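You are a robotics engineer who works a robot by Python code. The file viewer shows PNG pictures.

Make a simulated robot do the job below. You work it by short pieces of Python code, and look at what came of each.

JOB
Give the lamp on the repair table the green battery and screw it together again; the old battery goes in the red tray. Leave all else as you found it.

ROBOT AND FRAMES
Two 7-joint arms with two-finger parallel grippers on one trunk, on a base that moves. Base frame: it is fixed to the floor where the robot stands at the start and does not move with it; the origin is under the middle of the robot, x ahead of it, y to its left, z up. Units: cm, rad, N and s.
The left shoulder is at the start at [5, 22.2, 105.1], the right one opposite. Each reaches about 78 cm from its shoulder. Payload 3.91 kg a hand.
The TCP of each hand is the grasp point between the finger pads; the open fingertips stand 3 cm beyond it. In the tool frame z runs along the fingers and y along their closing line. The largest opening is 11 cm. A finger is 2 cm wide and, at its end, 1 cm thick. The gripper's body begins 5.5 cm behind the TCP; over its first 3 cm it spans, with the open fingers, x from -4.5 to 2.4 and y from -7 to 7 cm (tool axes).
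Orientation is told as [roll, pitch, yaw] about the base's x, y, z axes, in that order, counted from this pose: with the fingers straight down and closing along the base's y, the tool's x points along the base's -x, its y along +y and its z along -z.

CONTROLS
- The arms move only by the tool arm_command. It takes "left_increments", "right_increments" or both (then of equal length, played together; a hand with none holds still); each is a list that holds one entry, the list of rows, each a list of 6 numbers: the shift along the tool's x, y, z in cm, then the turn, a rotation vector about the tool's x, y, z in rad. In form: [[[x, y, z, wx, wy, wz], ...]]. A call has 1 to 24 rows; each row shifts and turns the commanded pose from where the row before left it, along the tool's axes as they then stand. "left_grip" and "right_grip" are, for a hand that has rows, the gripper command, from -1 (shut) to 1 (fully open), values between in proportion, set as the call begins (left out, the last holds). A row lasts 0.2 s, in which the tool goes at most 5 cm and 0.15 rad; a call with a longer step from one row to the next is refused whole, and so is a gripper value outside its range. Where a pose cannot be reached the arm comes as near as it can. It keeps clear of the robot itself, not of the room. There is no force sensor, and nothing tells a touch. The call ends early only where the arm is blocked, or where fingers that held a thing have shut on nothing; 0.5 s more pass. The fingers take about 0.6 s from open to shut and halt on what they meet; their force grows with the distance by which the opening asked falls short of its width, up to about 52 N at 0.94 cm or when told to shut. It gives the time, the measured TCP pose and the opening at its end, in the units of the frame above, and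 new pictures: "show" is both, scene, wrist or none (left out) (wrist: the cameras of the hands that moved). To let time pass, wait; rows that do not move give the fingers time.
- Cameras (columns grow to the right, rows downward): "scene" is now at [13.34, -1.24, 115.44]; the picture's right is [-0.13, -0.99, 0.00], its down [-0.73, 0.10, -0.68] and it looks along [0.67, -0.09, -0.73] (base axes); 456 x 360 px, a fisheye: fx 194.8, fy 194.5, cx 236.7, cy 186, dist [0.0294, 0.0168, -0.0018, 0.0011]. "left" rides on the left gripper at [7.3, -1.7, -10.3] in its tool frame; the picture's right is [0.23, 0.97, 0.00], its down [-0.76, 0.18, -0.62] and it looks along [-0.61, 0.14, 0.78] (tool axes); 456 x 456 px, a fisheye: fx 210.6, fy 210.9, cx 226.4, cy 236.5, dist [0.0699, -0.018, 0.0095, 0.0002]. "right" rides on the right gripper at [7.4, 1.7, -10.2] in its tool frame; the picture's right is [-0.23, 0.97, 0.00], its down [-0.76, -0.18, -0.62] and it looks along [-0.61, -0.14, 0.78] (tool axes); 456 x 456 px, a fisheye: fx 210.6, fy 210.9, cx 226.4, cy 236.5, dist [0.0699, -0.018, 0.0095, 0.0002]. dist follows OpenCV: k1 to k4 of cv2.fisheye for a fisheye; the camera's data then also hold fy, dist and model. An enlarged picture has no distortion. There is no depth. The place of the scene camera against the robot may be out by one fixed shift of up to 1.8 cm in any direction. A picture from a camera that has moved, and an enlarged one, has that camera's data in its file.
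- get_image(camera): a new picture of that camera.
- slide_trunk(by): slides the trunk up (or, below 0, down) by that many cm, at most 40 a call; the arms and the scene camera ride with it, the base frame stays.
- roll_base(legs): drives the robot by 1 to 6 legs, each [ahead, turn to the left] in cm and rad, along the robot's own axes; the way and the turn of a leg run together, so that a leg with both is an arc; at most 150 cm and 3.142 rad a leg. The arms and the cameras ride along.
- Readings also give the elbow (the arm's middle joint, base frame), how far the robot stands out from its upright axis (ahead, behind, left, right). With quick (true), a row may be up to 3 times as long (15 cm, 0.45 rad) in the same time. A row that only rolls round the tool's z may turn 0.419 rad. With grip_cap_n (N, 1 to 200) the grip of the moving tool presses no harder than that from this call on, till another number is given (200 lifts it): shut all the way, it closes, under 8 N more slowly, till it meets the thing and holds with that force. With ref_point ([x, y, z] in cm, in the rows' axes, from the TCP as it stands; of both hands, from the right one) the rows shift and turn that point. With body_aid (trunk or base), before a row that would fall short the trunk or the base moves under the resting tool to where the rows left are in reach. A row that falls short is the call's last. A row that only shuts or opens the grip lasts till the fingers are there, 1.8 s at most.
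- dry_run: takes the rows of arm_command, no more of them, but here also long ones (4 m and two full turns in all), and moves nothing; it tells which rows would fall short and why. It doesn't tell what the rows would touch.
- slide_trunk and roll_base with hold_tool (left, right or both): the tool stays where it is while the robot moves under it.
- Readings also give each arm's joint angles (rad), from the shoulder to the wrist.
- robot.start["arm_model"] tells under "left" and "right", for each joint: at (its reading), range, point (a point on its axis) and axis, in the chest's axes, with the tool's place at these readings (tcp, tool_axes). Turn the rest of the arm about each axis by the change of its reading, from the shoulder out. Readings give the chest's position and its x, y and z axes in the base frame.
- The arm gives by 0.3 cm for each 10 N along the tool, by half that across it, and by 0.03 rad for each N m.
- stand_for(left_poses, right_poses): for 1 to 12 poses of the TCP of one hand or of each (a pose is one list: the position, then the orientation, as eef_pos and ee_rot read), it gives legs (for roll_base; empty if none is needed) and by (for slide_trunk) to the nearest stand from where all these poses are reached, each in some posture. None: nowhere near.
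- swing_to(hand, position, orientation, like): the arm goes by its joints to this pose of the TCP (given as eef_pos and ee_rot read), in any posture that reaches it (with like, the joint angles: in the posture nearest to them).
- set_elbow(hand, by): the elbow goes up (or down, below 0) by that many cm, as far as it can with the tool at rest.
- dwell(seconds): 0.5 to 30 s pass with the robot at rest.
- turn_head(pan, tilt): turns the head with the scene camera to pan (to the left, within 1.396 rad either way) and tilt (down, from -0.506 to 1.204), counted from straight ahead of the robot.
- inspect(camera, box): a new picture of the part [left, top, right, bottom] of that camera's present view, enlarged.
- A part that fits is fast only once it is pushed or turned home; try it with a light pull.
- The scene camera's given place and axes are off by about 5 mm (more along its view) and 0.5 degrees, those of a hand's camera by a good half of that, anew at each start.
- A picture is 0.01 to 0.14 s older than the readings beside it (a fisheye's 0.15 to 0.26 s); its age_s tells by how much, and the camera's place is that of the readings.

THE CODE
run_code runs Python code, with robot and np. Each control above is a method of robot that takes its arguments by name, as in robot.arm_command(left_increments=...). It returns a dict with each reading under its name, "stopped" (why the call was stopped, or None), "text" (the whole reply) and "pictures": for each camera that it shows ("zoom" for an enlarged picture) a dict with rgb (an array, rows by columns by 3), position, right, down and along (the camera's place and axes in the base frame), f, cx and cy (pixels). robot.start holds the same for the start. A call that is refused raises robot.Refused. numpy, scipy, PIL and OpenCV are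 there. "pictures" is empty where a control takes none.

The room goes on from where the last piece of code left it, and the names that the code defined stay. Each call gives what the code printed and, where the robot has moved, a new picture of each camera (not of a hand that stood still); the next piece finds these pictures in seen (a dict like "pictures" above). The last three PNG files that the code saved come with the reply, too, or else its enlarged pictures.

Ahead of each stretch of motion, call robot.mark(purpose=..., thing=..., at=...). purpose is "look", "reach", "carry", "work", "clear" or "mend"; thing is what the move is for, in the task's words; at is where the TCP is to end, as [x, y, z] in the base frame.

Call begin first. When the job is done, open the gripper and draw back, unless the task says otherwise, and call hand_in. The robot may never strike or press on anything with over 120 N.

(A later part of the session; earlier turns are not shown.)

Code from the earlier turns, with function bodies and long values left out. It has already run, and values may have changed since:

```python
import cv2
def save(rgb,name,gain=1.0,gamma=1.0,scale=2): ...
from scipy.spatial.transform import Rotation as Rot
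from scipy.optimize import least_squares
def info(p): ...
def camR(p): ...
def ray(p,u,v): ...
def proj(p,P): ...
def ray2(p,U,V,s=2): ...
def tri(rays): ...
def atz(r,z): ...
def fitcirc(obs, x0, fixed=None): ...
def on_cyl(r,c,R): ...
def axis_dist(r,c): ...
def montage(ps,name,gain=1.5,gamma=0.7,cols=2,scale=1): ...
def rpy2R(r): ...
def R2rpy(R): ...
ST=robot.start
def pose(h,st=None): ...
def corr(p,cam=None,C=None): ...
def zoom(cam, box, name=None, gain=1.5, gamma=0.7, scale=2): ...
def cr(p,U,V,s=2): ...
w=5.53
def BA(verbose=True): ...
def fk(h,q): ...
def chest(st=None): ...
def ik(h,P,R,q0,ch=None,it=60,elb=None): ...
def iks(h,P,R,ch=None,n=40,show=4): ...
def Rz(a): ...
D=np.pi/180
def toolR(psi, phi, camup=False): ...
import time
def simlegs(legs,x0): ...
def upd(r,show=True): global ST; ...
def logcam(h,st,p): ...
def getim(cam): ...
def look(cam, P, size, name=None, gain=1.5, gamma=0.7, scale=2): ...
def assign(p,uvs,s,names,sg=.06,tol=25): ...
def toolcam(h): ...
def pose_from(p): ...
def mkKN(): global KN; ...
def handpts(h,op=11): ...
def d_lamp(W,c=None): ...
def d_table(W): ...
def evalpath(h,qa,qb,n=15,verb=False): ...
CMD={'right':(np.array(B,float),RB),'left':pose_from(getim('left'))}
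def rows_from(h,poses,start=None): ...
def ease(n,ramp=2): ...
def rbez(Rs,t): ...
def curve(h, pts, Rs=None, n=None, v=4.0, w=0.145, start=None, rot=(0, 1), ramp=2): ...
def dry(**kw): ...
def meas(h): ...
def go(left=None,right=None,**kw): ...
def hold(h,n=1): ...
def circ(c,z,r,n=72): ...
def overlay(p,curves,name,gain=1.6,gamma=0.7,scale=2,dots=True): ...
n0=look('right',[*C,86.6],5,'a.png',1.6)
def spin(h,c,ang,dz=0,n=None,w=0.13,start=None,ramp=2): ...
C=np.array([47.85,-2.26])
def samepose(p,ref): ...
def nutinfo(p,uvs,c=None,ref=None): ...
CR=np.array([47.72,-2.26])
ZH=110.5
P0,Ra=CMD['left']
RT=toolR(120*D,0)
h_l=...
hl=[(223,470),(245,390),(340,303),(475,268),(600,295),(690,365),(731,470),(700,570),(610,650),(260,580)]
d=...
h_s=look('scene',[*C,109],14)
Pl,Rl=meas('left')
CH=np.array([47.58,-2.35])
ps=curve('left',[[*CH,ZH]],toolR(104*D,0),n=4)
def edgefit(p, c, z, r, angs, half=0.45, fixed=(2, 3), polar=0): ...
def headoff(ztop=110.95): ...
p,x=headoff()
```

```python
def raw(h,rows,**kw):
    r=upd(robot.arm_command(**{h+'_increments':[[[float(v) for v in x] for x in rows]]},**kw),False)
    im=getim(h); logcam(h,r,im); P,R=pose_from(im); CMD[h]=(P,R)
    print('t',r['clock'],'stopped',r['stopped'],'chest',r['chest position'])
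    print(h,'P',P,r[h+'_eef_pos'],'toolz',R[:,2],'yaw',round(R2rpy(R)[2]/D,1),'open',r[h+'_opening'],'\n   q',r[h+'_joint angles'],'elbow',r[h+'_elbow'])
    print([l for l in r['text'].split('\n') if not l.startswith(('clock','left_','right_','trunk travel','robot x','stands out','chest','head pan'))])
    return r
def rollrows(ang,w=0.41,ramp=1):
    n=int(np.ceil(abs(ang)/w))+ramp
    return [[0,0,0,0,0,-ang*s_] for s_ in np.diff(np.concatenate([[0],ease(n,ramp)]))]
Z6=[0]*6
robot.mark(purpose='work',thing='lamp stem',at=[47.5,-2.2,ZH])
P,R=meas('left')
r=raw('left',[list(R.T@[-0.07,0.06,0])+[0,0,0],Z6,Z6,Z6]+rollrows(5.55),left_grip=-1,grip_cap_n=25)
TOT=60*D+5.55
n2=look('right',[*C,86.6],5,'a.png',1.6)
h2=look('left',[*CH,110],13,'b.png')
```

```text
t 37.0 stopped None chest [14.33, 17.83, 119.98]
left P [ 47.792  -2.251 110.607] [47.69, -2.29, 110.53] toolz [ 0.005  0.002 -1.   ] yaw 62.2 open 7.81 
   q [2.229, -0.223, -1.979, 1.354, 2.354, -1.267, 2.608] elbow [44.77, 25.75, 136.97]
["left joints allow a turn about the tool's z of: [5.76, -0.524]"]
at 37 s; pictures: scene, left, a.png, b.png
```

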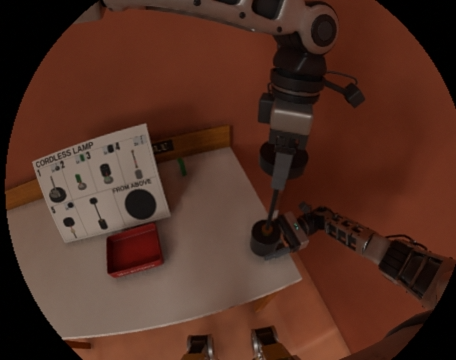

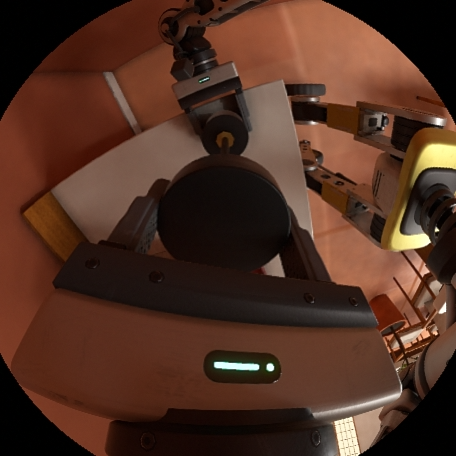

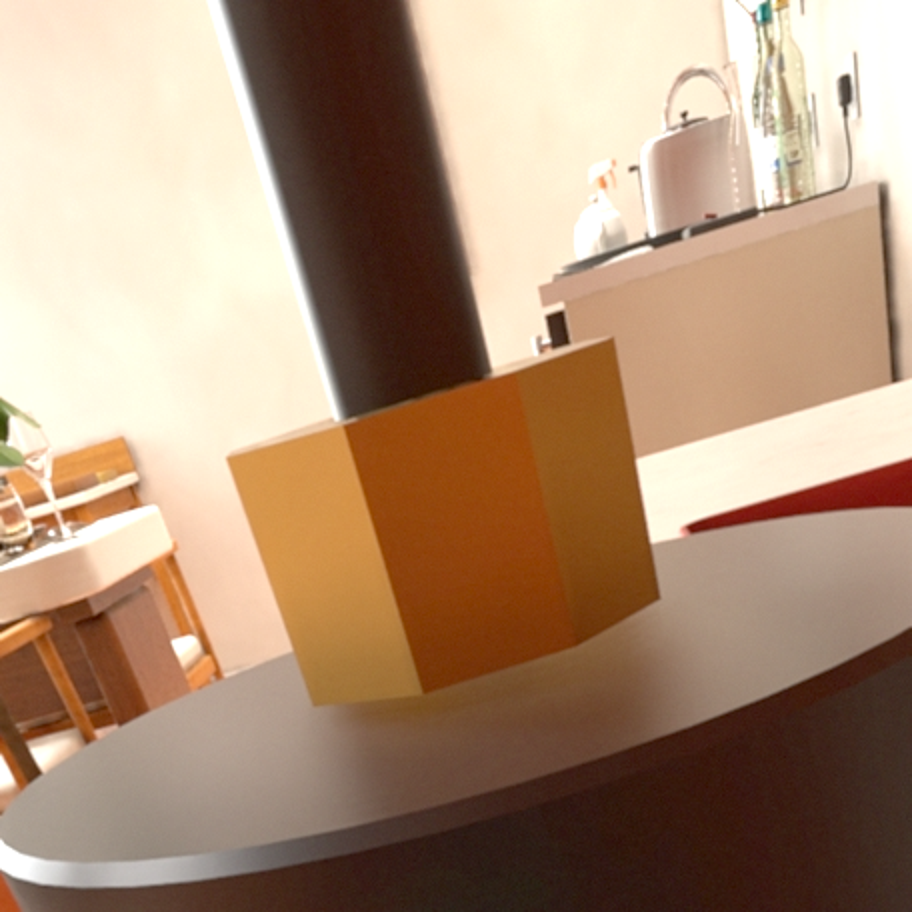

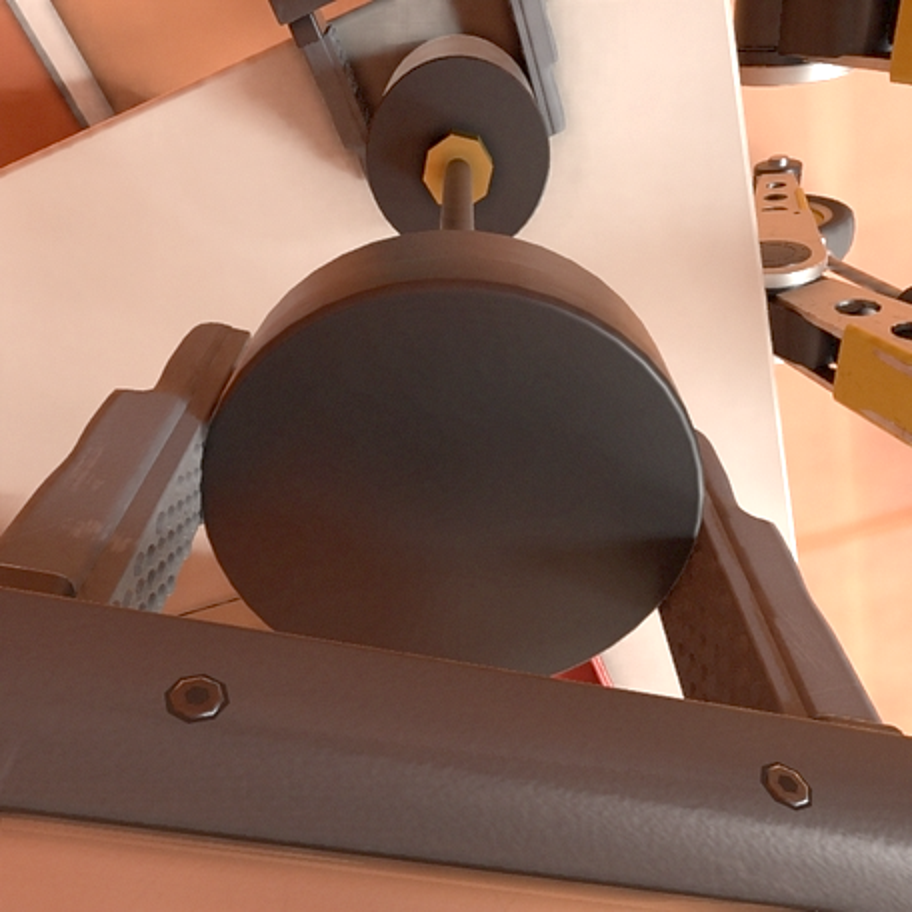

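```python
print(nutinfo(n2,[(343,423),(518,374),(423,694),(578,645)]))
print([axis_dist(cr(samepose(n2,n0),*q),CR) for q in [(335,415),(489,370),(207,0),(407,0)]])
def nutpic(name='a.png',size=5,z=86.6,gain=1.6):
    # same box each time
    q=corr(samepose(getim('right'),n0)); uv=proj(q,[*CR,z])[0]; hw=size/11.2*q['f']/2
    return zoom('right',[uv[0]-hw,uv[1]-hw,uv[0]+hw,uv[1]+hw],name,gain)
print(ST['right_eef_pos'],ST['right_ee_rot'],ST['right_opening'])
```

```text
[(-100.8, 87.471), (-55.0, 87.445), (-101.1, 86.059), (-55.1, 86.057)]
[(0.519, 87.5), (-0.546, 87.48), (0.536, 89.34), (-0.571, 89.11)]
[47.77, -3.73, 79.34] [0.091, 1.483, -1.479] 7.68
at 37 s; pictures: none, as the robot has not moved
```

```python
r=raw('left',[[0,0,-0.25,0,0,0]])
n3=nutpic()
```

```text
t 37.3 stopped None chest [14.36, 17.81, 119.96]
left P [ 47.819  -2.238 110.597] [47.73, -2.27, 110.53] toolz [ 0.004  0.002 -1.   ] yaw 62.2 open 7.81 
   q [2.229, -0.222, -1.977, 1.356, 2.353, -1.269, 2.608] elbow [44.77, 25.75, 136.97]
["left joints allow a turn about the tool's z of: [5.76, -0.524]"]
at 37 s; pictures: scene, a.png
```

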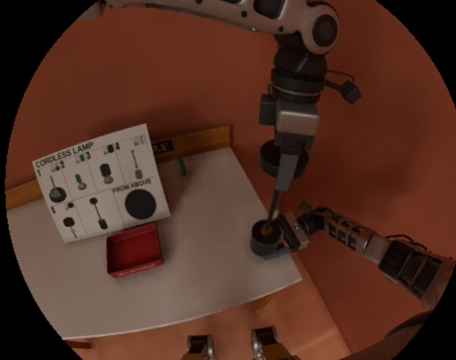

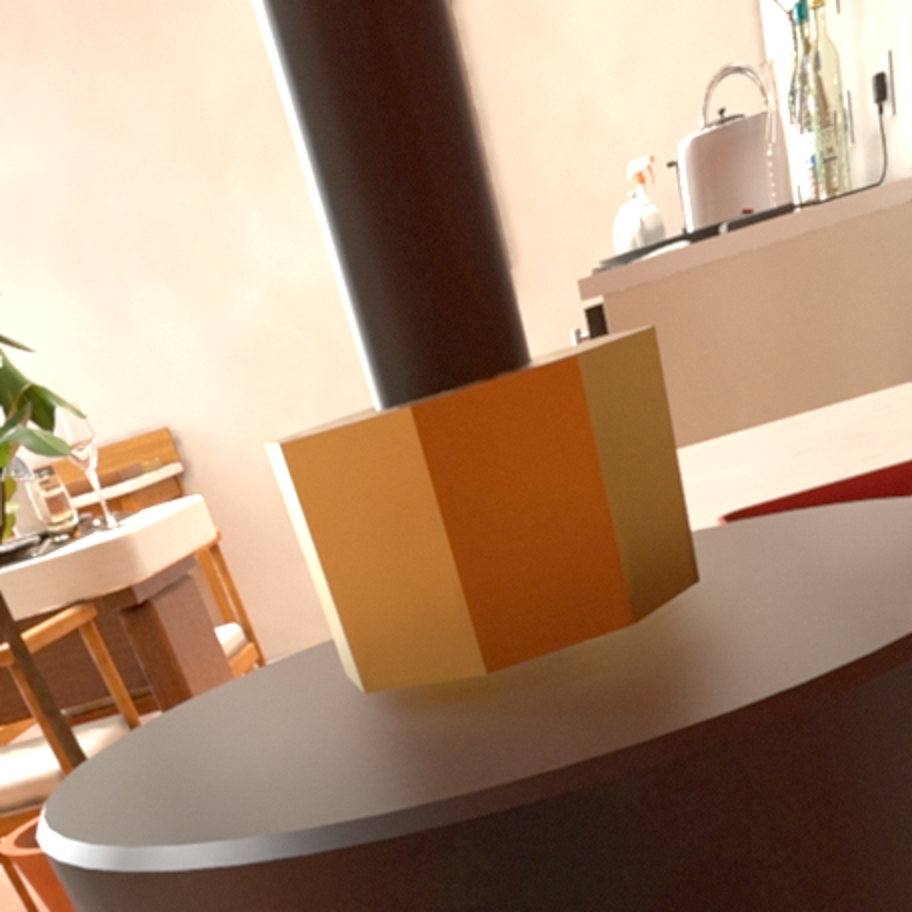

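```python
time.sleep(0.4)
n3=nutpic(); print(meas('left')[0],n3['age_s'])
```

```text
[ 47.819  -2.238 110.597] 0.223
at 37 s; pictures: a.png
```

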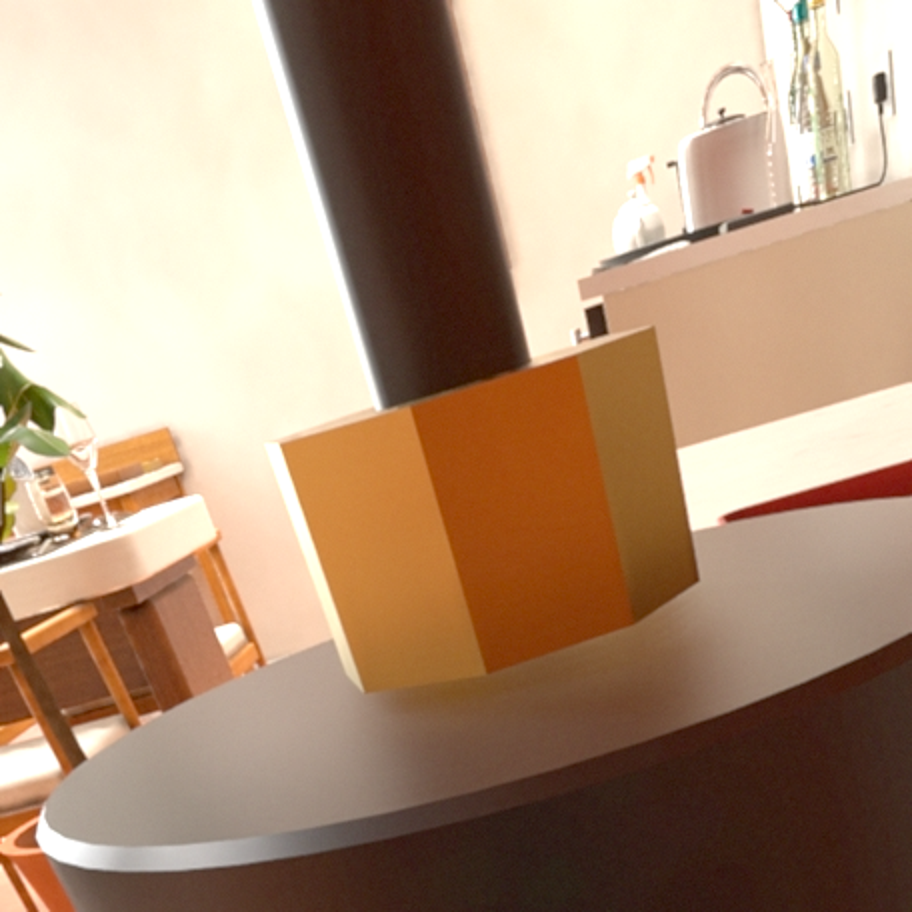

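```python
r=upd(robot.dwell(seconds=0.5),False)
n3=nutpic(); print(meas('left')[0],r['left_eef_pos'],r['left_joint angles'],r['right_eef_pos'])
```

```text
[ 47.72   -2.18  110.536] [47.73, -2.27, 110.53] [2.227, -0.222, -1.976, 1.356, 2.351, -1.269, 2.604] [47.77, -3.73, 79.34]
at 38 s; pictures: scene, a.png
```

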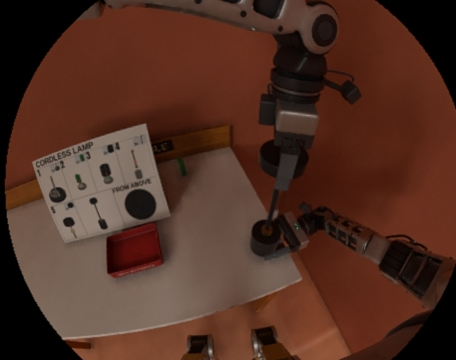

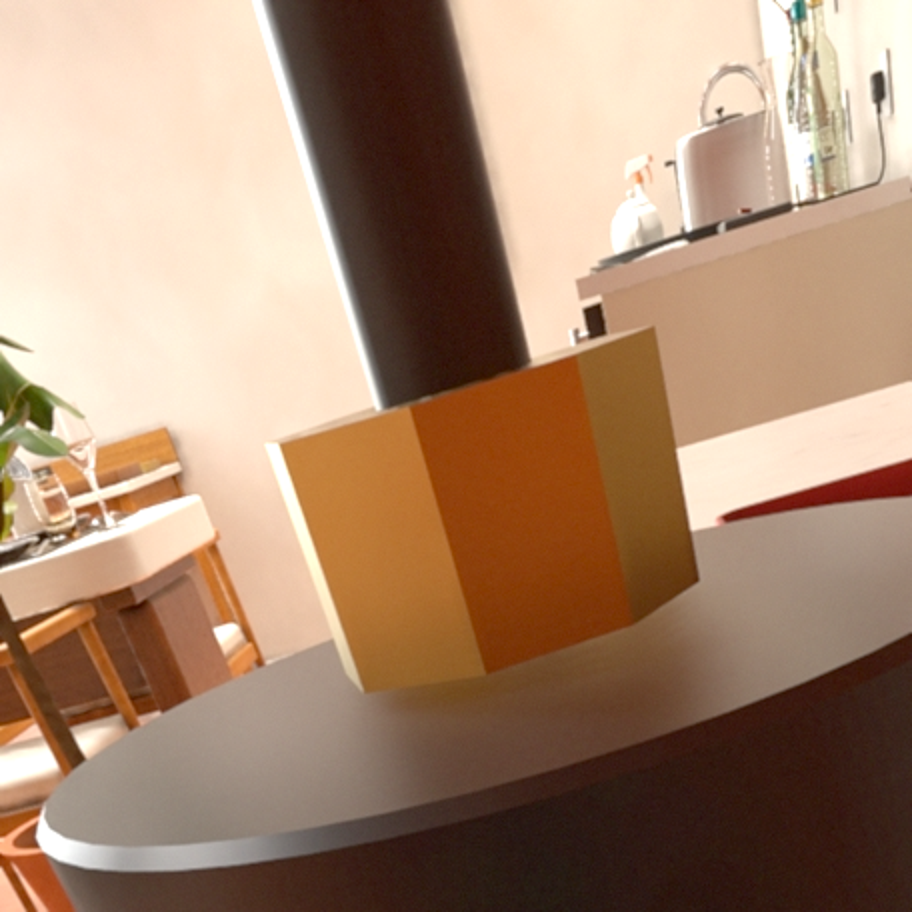

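```python
r=raw('left',[[0,0,0.15,0,0,0],Z6]+rollrows(-5.4),left_grip=0.7)
p,x=headoff(111.05)
n4=nutpic('b.png')
```

```text
t 41.6 stopped None chest [14.35, 17.81, 119.94]
left P [ 47.633  -2.237 110.512] [47.69, -2.34, 110.55] toolz [ 0.007  0.004 -1.   ] yaw 112.2 open 9.3 
   q [1.784, -0.155, -1.482, 1.354, 1.756, -1.672, -2.588] elbow [50.46, 26.33, 126.09]
["left joints allow a turn about the tool's z of: [0.349, -5.934]"]
head [47.532 -2.172] offset [-0.101  0.065] 0.68
at 42 s; pictures: scene, left, b.png
```

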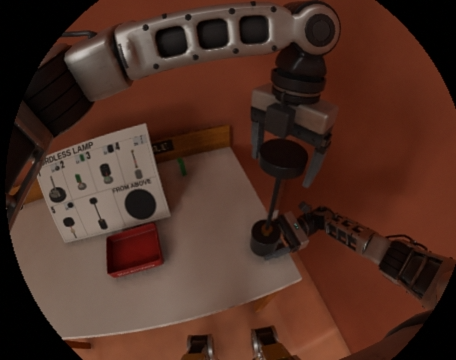

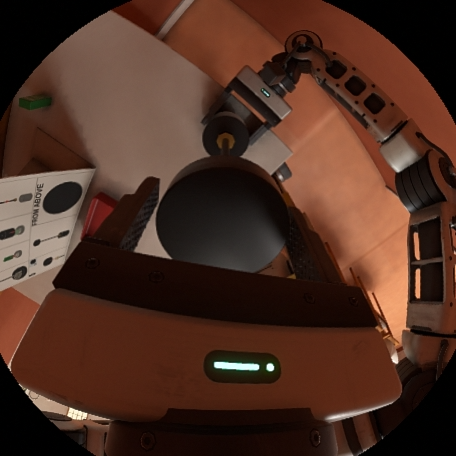

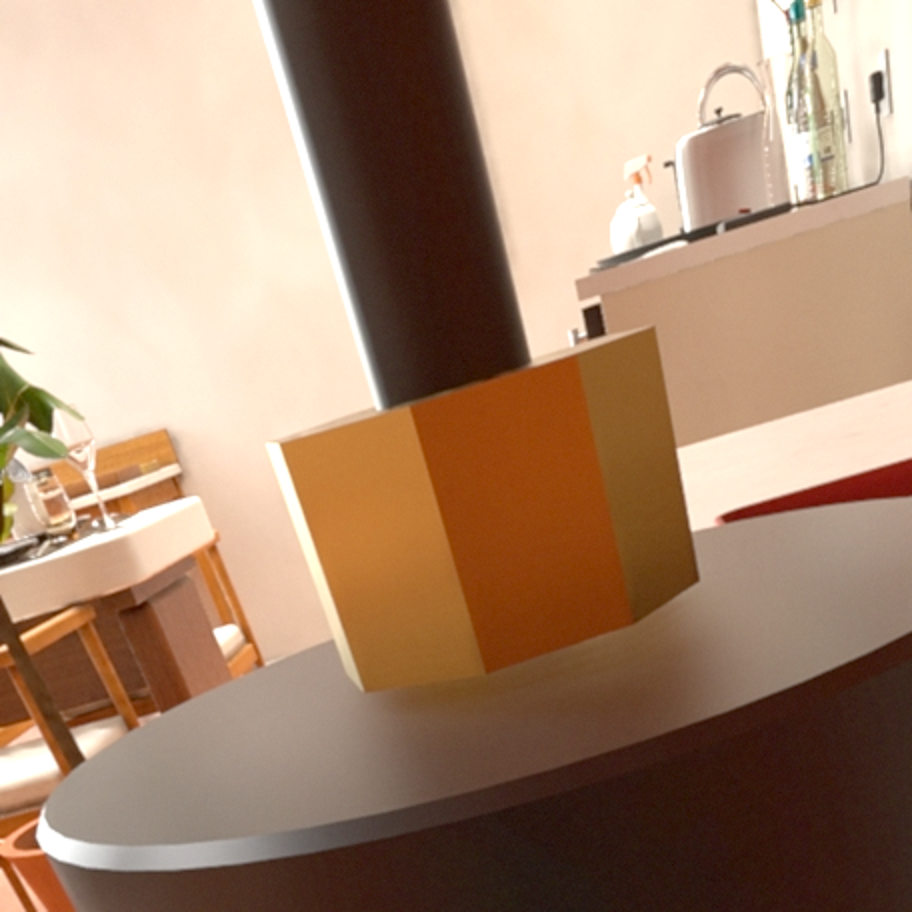

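```python
r=raw('left',[Z6,Z6,Z6]+rollrows(5.5)+[[0,0,-0.4,0,0,0],Z6,Z6],left_grip=-1); TOT+=5.5
n5=nutpic(); print(TOT/2/np.pi,r['right_eef_pos'])
```

```text
t 46.5 stopped None chest [14.38, 17.8, 120.02]
left P [ 47.726  -2.23  110.584] [47.83, -2.38, 110.6] toolz [ 0.006  0.002 -1.   ] yaw 67.7 open 7.9 
   q [2.227, -0.225, -1.977, 1.351, 2.349, -1.271, 2.707] elbow [44.7, 25.53, 137.07]
["left joints allow a turn about the tool's z of: [5.934, -0.349]"]
1.9253287878321101 [47.78, -3.74, 79.34]
at 47 s; pictures: scene, left, a.png
```

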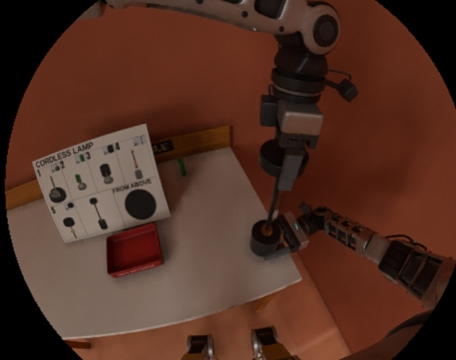

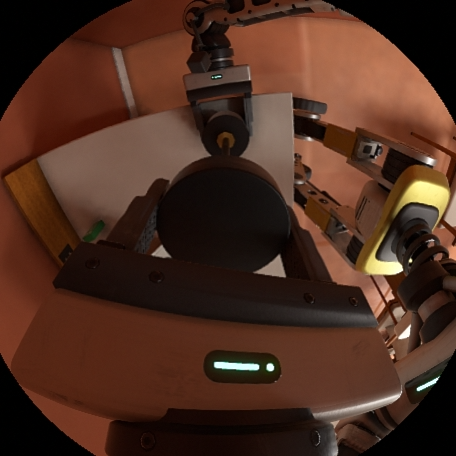

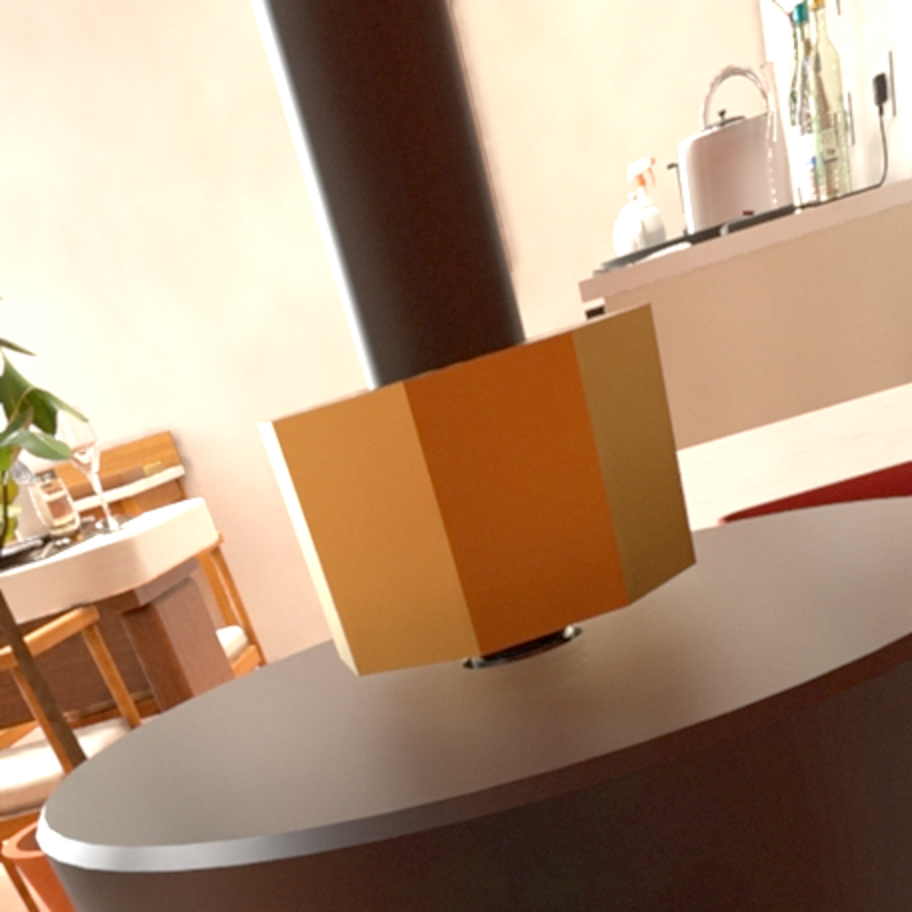

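```python
def unstroke():
    global TOT
    r=raw('left',[[0,0,0.3,0,0,0],Z6]+rollrows(-5.55),left_grip=0.7)
    p,x=headoff(110.95+TOT/2/np.pi*0.1)
    if r['stopped'] or np.linalg.norm(x[:2]-CMD['left'][0][:2])>0.3: return
    r=raw('left',[Z6,Z6,Z6]+rollrows(5.55)+[[0,0,-0.4,0,0,0],Z6,Z6],left_grip=-1); TOT+=5.55
    print(TOT/2/np.pi,r['right_eef_pos'])
unstroke(); n6=nutpic()
```

```text
t 50.4 stopped None chest [14.34, 17.8, 119.99]
left P [ 47.635  -2.276 110.704] [47.56, -2.38, 110.71] toolz [ 0.006  0.007 -1.   ] yaw 109.4 open 9.34 
   q [1.772, -0.157, -1.463, 1.354, 1.742, -1.695, -2.632] elbow [50.39, 26.31, 126.09]
["left joints allow a turn about the tool's z of: [0.349, -5.934]"]
head [47.641 -2.242] offset [0.006 0.034] 0.82
t 55.5 stopped None chest [14.36, 17.81, 119.97]
left P [ 47.779  -2.282 110.819] [47.72, -2.35, 110.87] toolz [ 0.01  -0.001 -1.   ] yaw 67.7 open 7.81 
   q [2.22, -0.216, -1.958, 1.358, 2.33, -1.279, 2.719] elbow [45.15, 25.28, 136.43]
["left joints allow a turn about the tool's z of: [5.934, -0.349]"]
2.8086387219921294 [47.77, -3.74, 79.35]
at 56 s; pictures: scene, a.png
```

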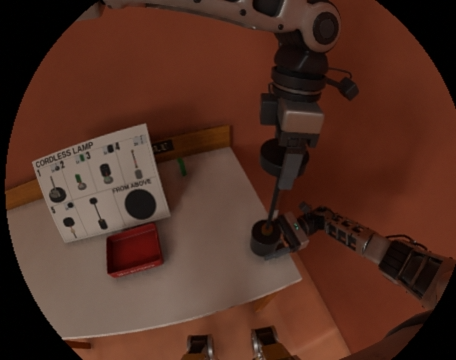

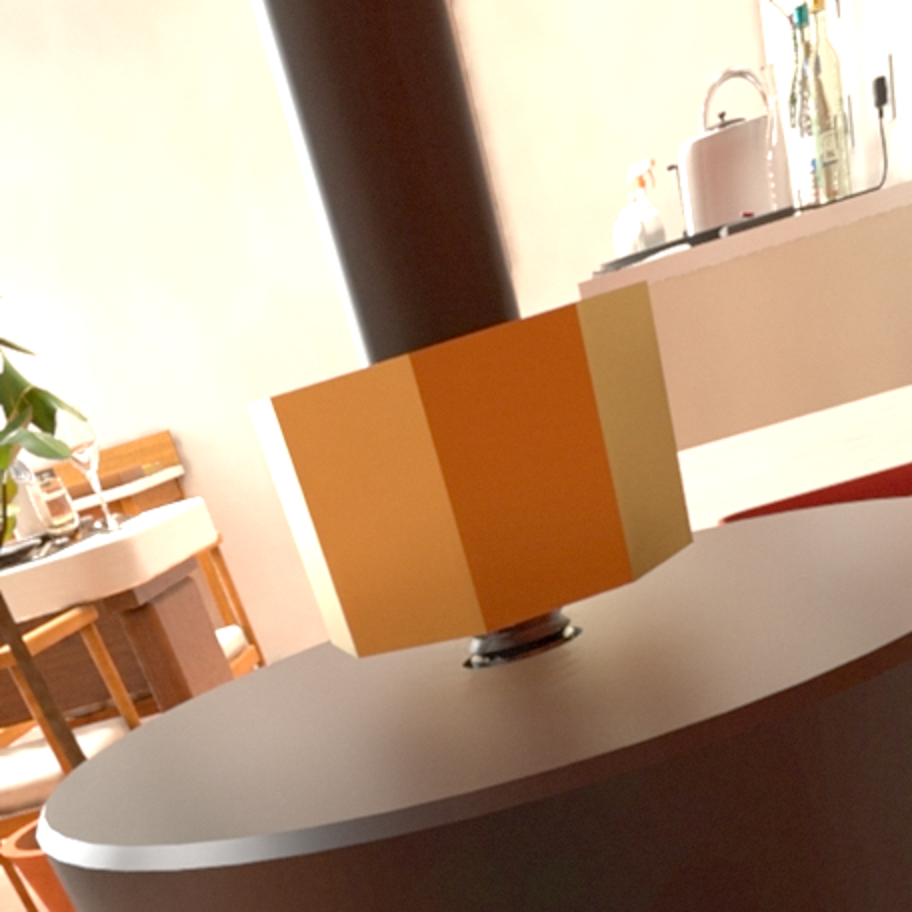

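```python
print(nutinfo(n5,[(404,381),(572,334),(479,656),(628,605)]),nutinfo(n6,[(408,354),(577,303),(485,631),(633,582)]))
unstroke(); n7=nutpic()
```

```text
[(-93.5, 87.579), (-48.4, 87.554), (-94.6, 86.168), (-49.0, 86.17)] [(-90.8, 87.686), (-44.7, 87.678), (-91.0, 86.293), (-45.5, 86.279)]
t 59.4 stopped None chest [14.35, 17.81, 119.93]
left P [ 47.648  -2.214 110.702] [47.58, -2.39, 110.85] toolz [ 0.006  0.    -1.   ] yaw 109.5 open 9.31 
   q [1.765, -0.157, -1.452, 1.353, 1.735, -1.698, -2.632] elbow [50.4, 25.96, 126.08]
["left joints allow a turn about the tool's z of: [0.349, -5.934]"]
head [47.66  -2.094] offset [0.012 0.12 ] 0.76
t 64.4 stopped None chest [14.36, 17.81, 119.93]
left P [ 47.572  -2.189 110.976] [47.63, -2.29, 111.03] toolz [ 0.008  0.002 -1.   ] yaw 68.0 open 7.95 
   q [2.22, -0.213, -1.951, 1.354, 2.33, -1.29, 2.721] elbow [45.19, 25.57, 136.54]
["left joints allow a turn about the tool's z of: [5.934, -0.524]"]
3.6919486561521486 [47.78, -3.73, 79.34]
at 64 s; pictures: scene, a.png
```

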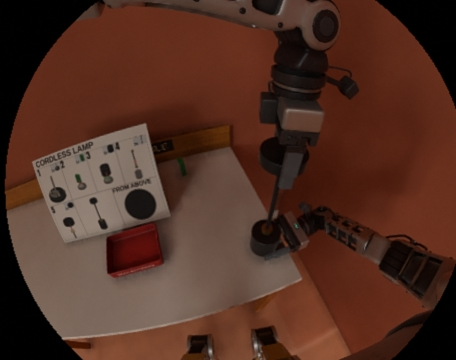

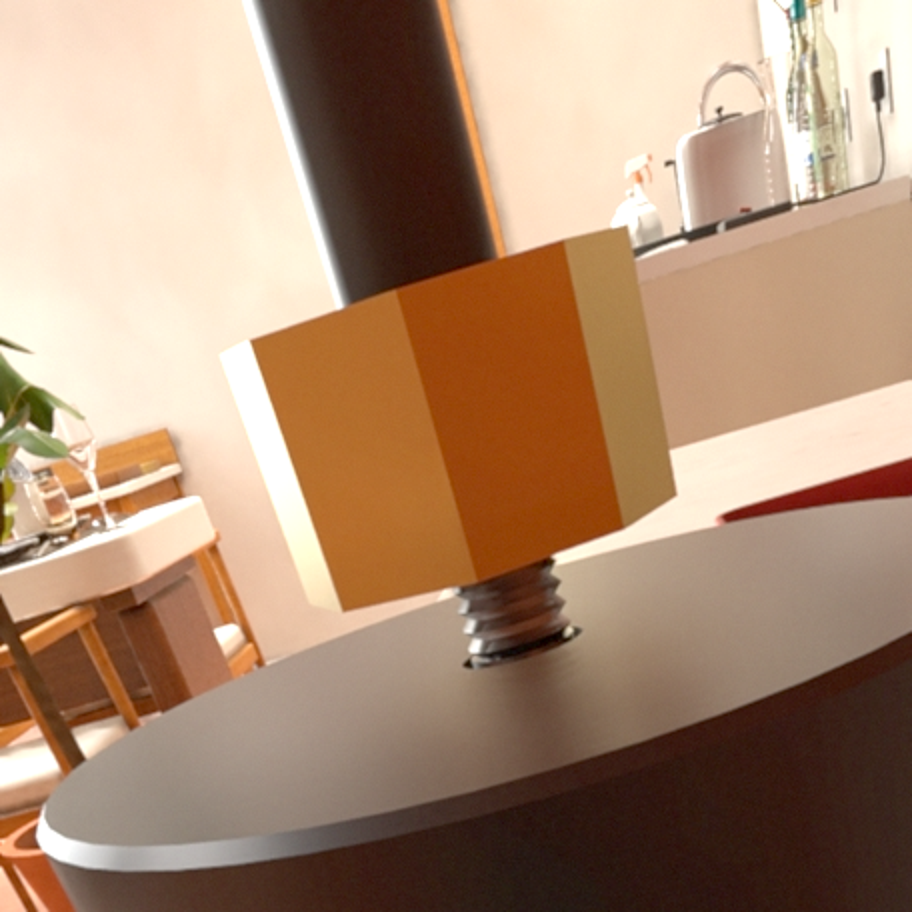

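```python
print(nutinfo(n7,[(396,290),(563,240),(473,586),(622,528)]))
PFREE=meas('left'); hfree=look('left',[*CR,87.5],9)
PK=np.array([57.,59.])
robot.mark(purpose='carry',thing='lamp stem with head',at=[57,59,102.4])
r=raw('left',[[0,0,-0.4,0,0,0],[0,0,-0.6,0,0,0],[0,0,-0.4,0,0,0],Z6])
n8=nutpic(z=87.3); hlift=look('left',[*CR,89],9,'b.png')
```

```text
[(-89.4, 87.957), (-45.0, 87.954), (-90.9, 86.542), (-45.4, 86.576)]
t 65.5 stopped None chest [14.35, 17.81, 119.93]
left P [ 47.758  -2.251 112.674] [47.67, -2.26, 112.64] toolz [ 0.002  0.001 -1.   ] yaw 67.8 open 7.95 
   q [2.236, -0.208, -1.929, 1.33, 2.34, -1.33, 2.71] elbow [44.94, 25.8, 137.15]
["left joints allow a turn about the tool's z of: [5.934, -0.524]"]
at 66 s; pictures: scene, left, a.png, b.png
```

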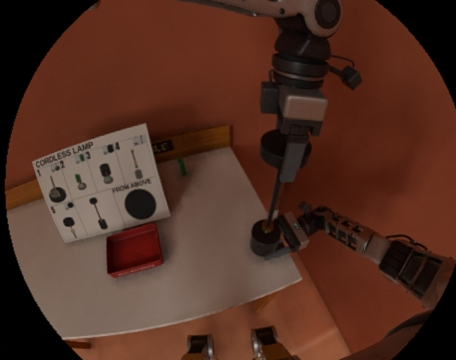

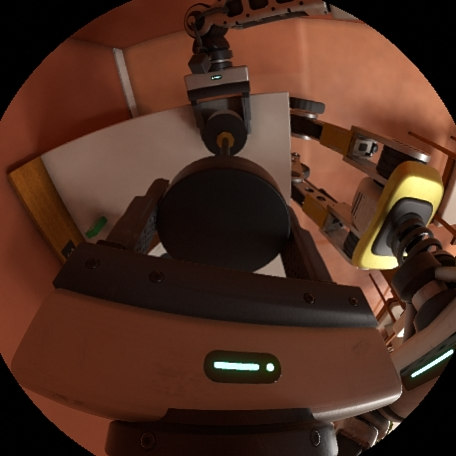

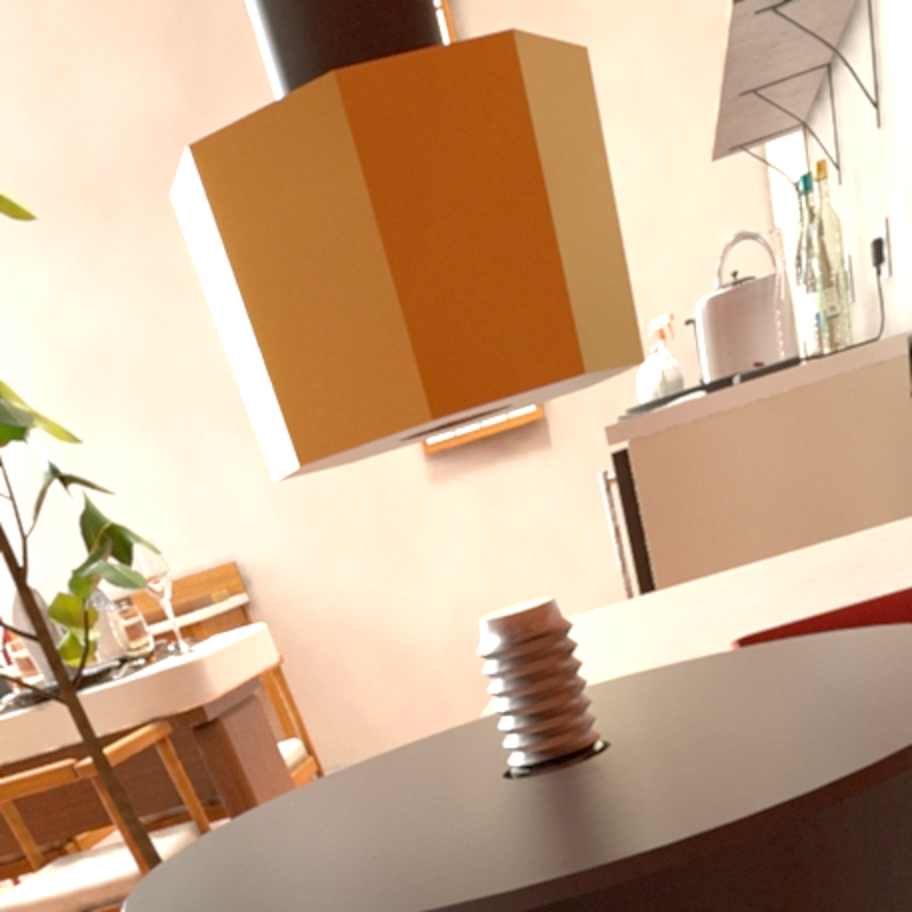

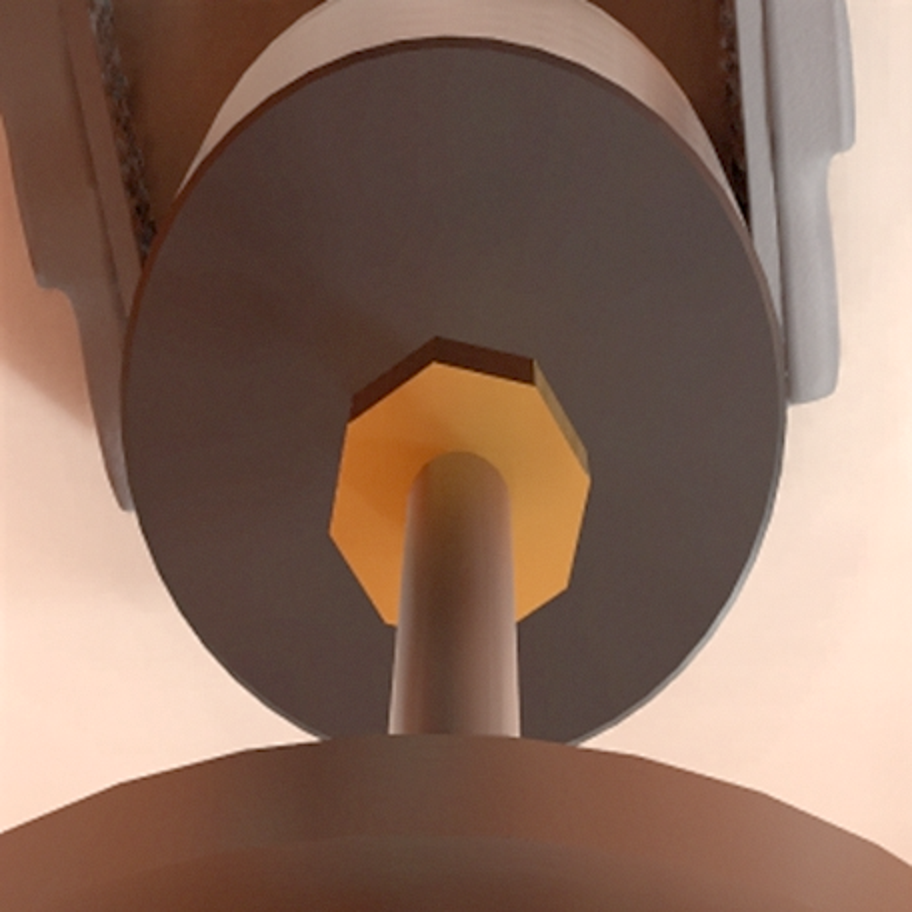

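```python
print(nutinfo(n8,[(335,69),(514,29),(431,419),(585,374)]))
print('stud',[axis_dist(cr(samepose(n8,n0),*q),CR) for q in [(479,618),(554,599),(504,775),(609,745)]])
P,R=meas('left')
znt=89.38
pts=np.array([atz(cr(hlift,*q),znt) for q in [(346,424),(435,361),(534,386),(592,484),(569,588),(329,532)]])
cn=(pts[0]+pts[4]+pts[3]+pts[5])/4; print(pts, np.linalg.norm(pts[0]-pts[4]))
x,e=fitcirc([cr(hlift,*q) for q in [(346,424),(435,361),(534,386),(592,484),(569,588),(329,532)]],[*CR,znt,1.4],fixed=[2]); print(x,e)
p,xh=headoff(znt+23.65)
print('nut in tool',R.T@(x[:3]-P),'head in tool',R.T@(xh[:3]-P))
ps=curve('left',[P+[0,0,3],[54,20,113],[57,59,116],[57,59,103.4]],toolR(68*D,0),v=4.5)
print(len(ps)); print(np.array([p_[0] for p_ in ps]))
d=dry(left=ps)
```

```text
[(-90.5, 89.449), (-46.1, 89.432), (-91.1, 88.048), (-46.6, 88.041)]
stud [(0.285, 86.97), (-0.316, 86.95), (0.445, 85.95), (-0.468, 85.94)]
[[48.762 -3.083 89.38 ]
 [47.745 -3.528 89.38 ]
 [46.763 -3.142 89.38 ]
 [46.283 -2.121 89.38 ]
 [46.66  -1.131 89.38 ]
 [49.128 -2.076 89.38 ]] 2.8685111146622613
[47.714 -2.098 89.38   1.426] 0.013804898113757291
head [47.778 -2.062] offset [0.02  0.189] 0.29
nut in tool [-0.087  0.141 23.294] head in tool [-0.183  0.052 -0.356]
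17
[[ 48.034  -1.191 113.508]
 [ 48.702   1.634 113.941]
 [ 49.623   5.94  114.137]
 [ 50.47   10.267 114.173]
 [ 51.258  14.604 114.131]
 [ 51.996  18.949 114.033]
 [ 52.691  23.3   113.883]
 [ 53.346  27.655 113.675]
 [ 53.964  32.011 113.396]
 [ 54.546  36.366 113.028]
 [ 55.093  40.713 112.539]
 [ 55.605  45.041 111.877]
 [ 56.077  49.324 110.951]
 [ 56.502  53.486 109.572]
 [ 56.85   57.213 107.286]
 [ 56.983  58.79  104.849]
 [ 57.     59.    103.4  ]]
every row is in reach
at 66 s; pictures: scene, 188_zoom.png
```

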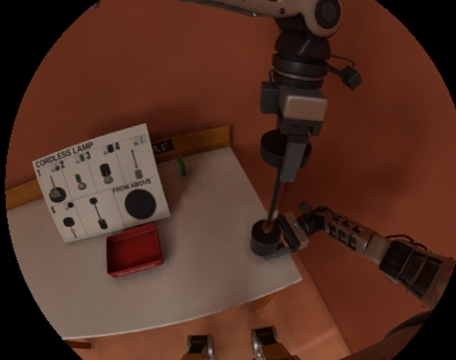

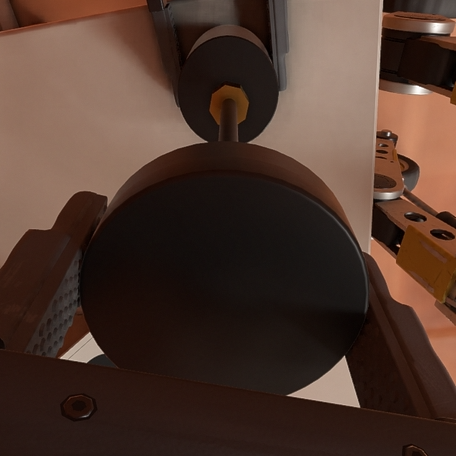

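```python
r=go(left=ps+[ps[-1]])
P,R=meas('left')
k_s=look('scene',[57,59,79.5],9,'a.png',1.8); k_r=look('right',[57,59,88],34,'b.png',1.2); k_l=look('left',[57,59,80],9,'c.png',1.3)
```

```text
t 69.3 stopped None chest [14.36, 17.83, 120.01]
left P [ 57.132  59.164 103.393] err [ 0.132  0.164 -0.007] roterr [ 0.001 -0.006 -0.003] open 7.95 
   q [2.306, 1.672, -2.169, 1.824, 1.534, -1.712, 1.562] elbow [29.76, 67.61, 118.39]
["left joints allow a turn about the tool's z of: [4.538, -1.396]"]
at 69 s; pictures: scene, left, a.png, b.png, c.png
```

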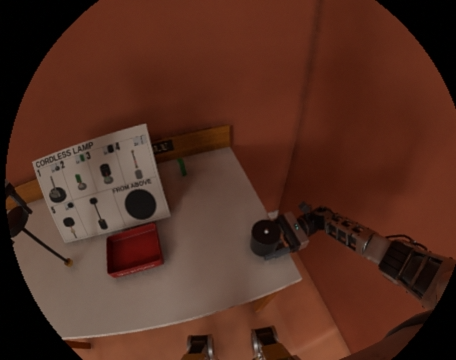

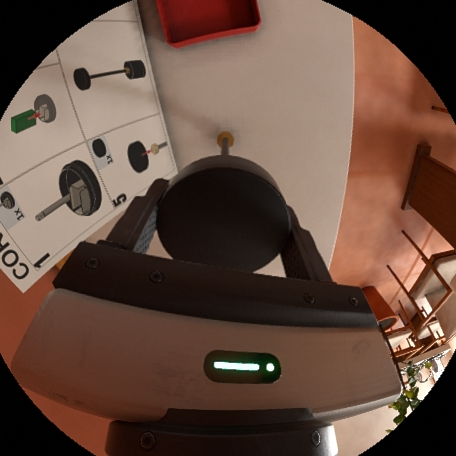

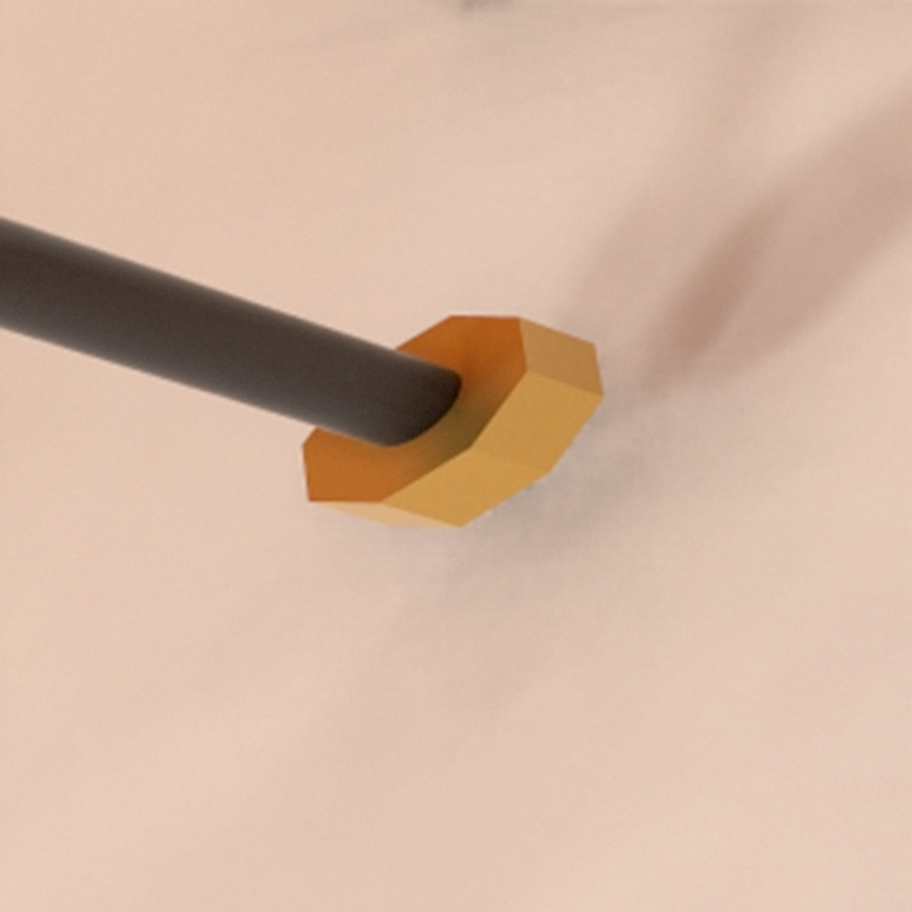

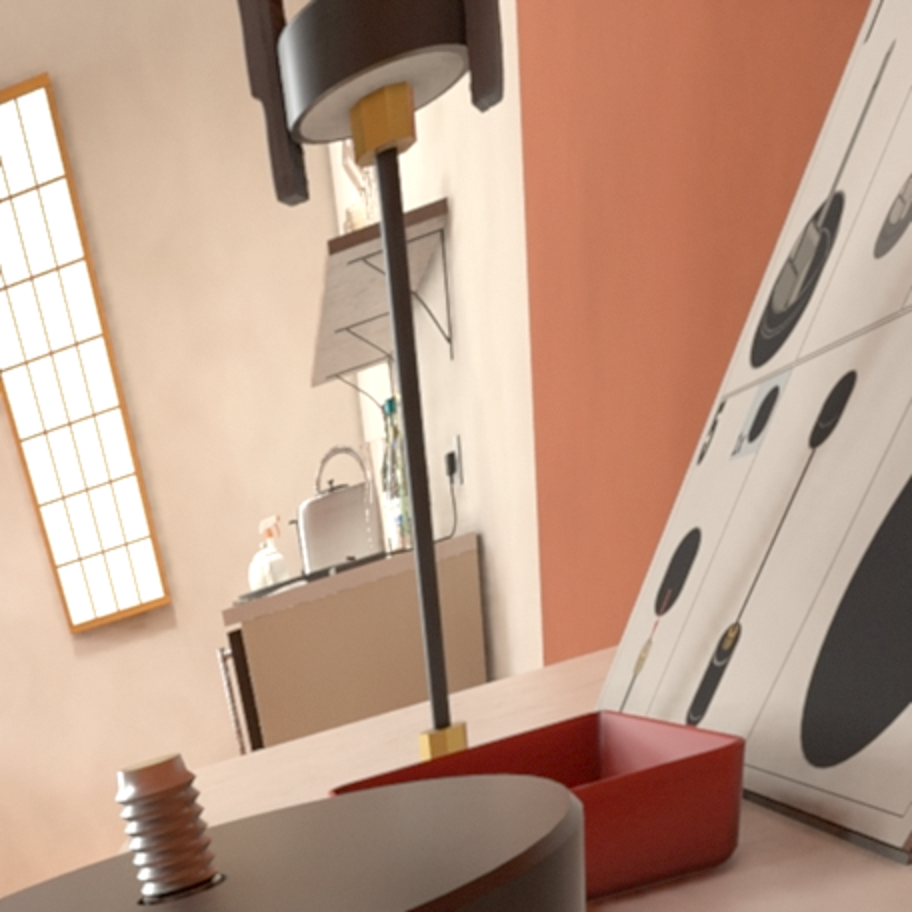

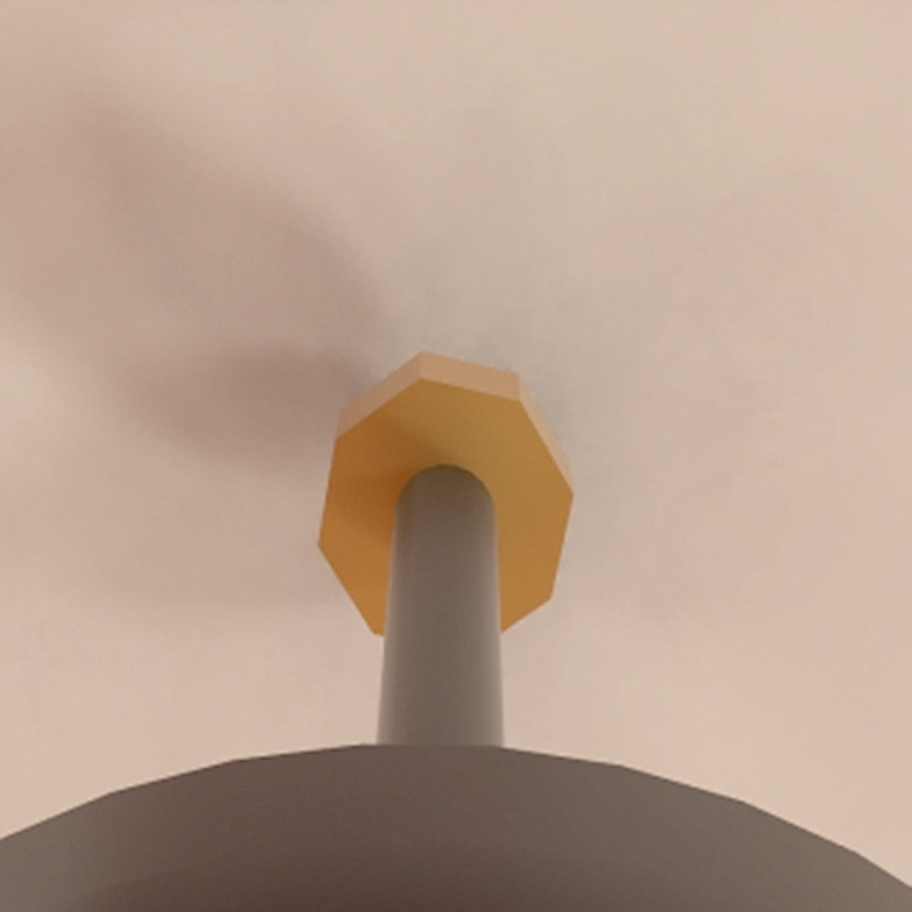

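```python
print([axis_dist(cr(k_r,*q),P) for q in [(387,160),(441,725)]])
x,e=fitcirc([cr(k_l,*q) for q in [(335,439),(421,377),(520,401),(574,495),(551,599),(318,545)]],[*P[:2],P[2]-23.29,1.4],fixed=[2]); print(x,e,R.T@(x[:3]-P))
ax=R@np.array([0.08,0.1,23.65]); ax/=np.linalg.norm(ax); print('axis',ax)
rv=np.cross(ax,[0,0,-1]); Rn=Rot.from_rotvec(rv).as_matrix()@R
CMD['left']=(P,R)
ps=curve('left',[[P[0],P[1],102.35]],Rn,n=4,rot=(0,.6))
r=go(left=ps+[ps[-1]])
k_s=look('scene',[57,59,79.5],9,'a.png',1.8); k_r=look('right',[57,59,88],34,'b.png',1.2); print(r['left_eef_pos'])
```

```text
[(-0.009, 101.02), (0.037, 81.31)]
[57.168 59.315 80.103  1.409] 0.004475314853153334 [-0.08  0.14 23.29]
axis [ 0.001 -0.001 -1.   ]
t 70.4 stopped None chest [14.35, 17.83, 120.01]
left P [ 57.035  59.1   102.48 ] err [-0.098 -0.064  0.13 ] roterr [ 0.001 -0.001  0.002] open 7.95 
   q [2.285, 1.684, -2.18, 1.834, 1.522, -1.684, 1.564] elbow [29.66, 67.63, 118.41]
["left joints allow a turn about the tool's z of: [4.538, -1.396]"]
[56.91, 58.95, 102.45]
at 70 s; pictures: scene, left, a.png, b.png
```

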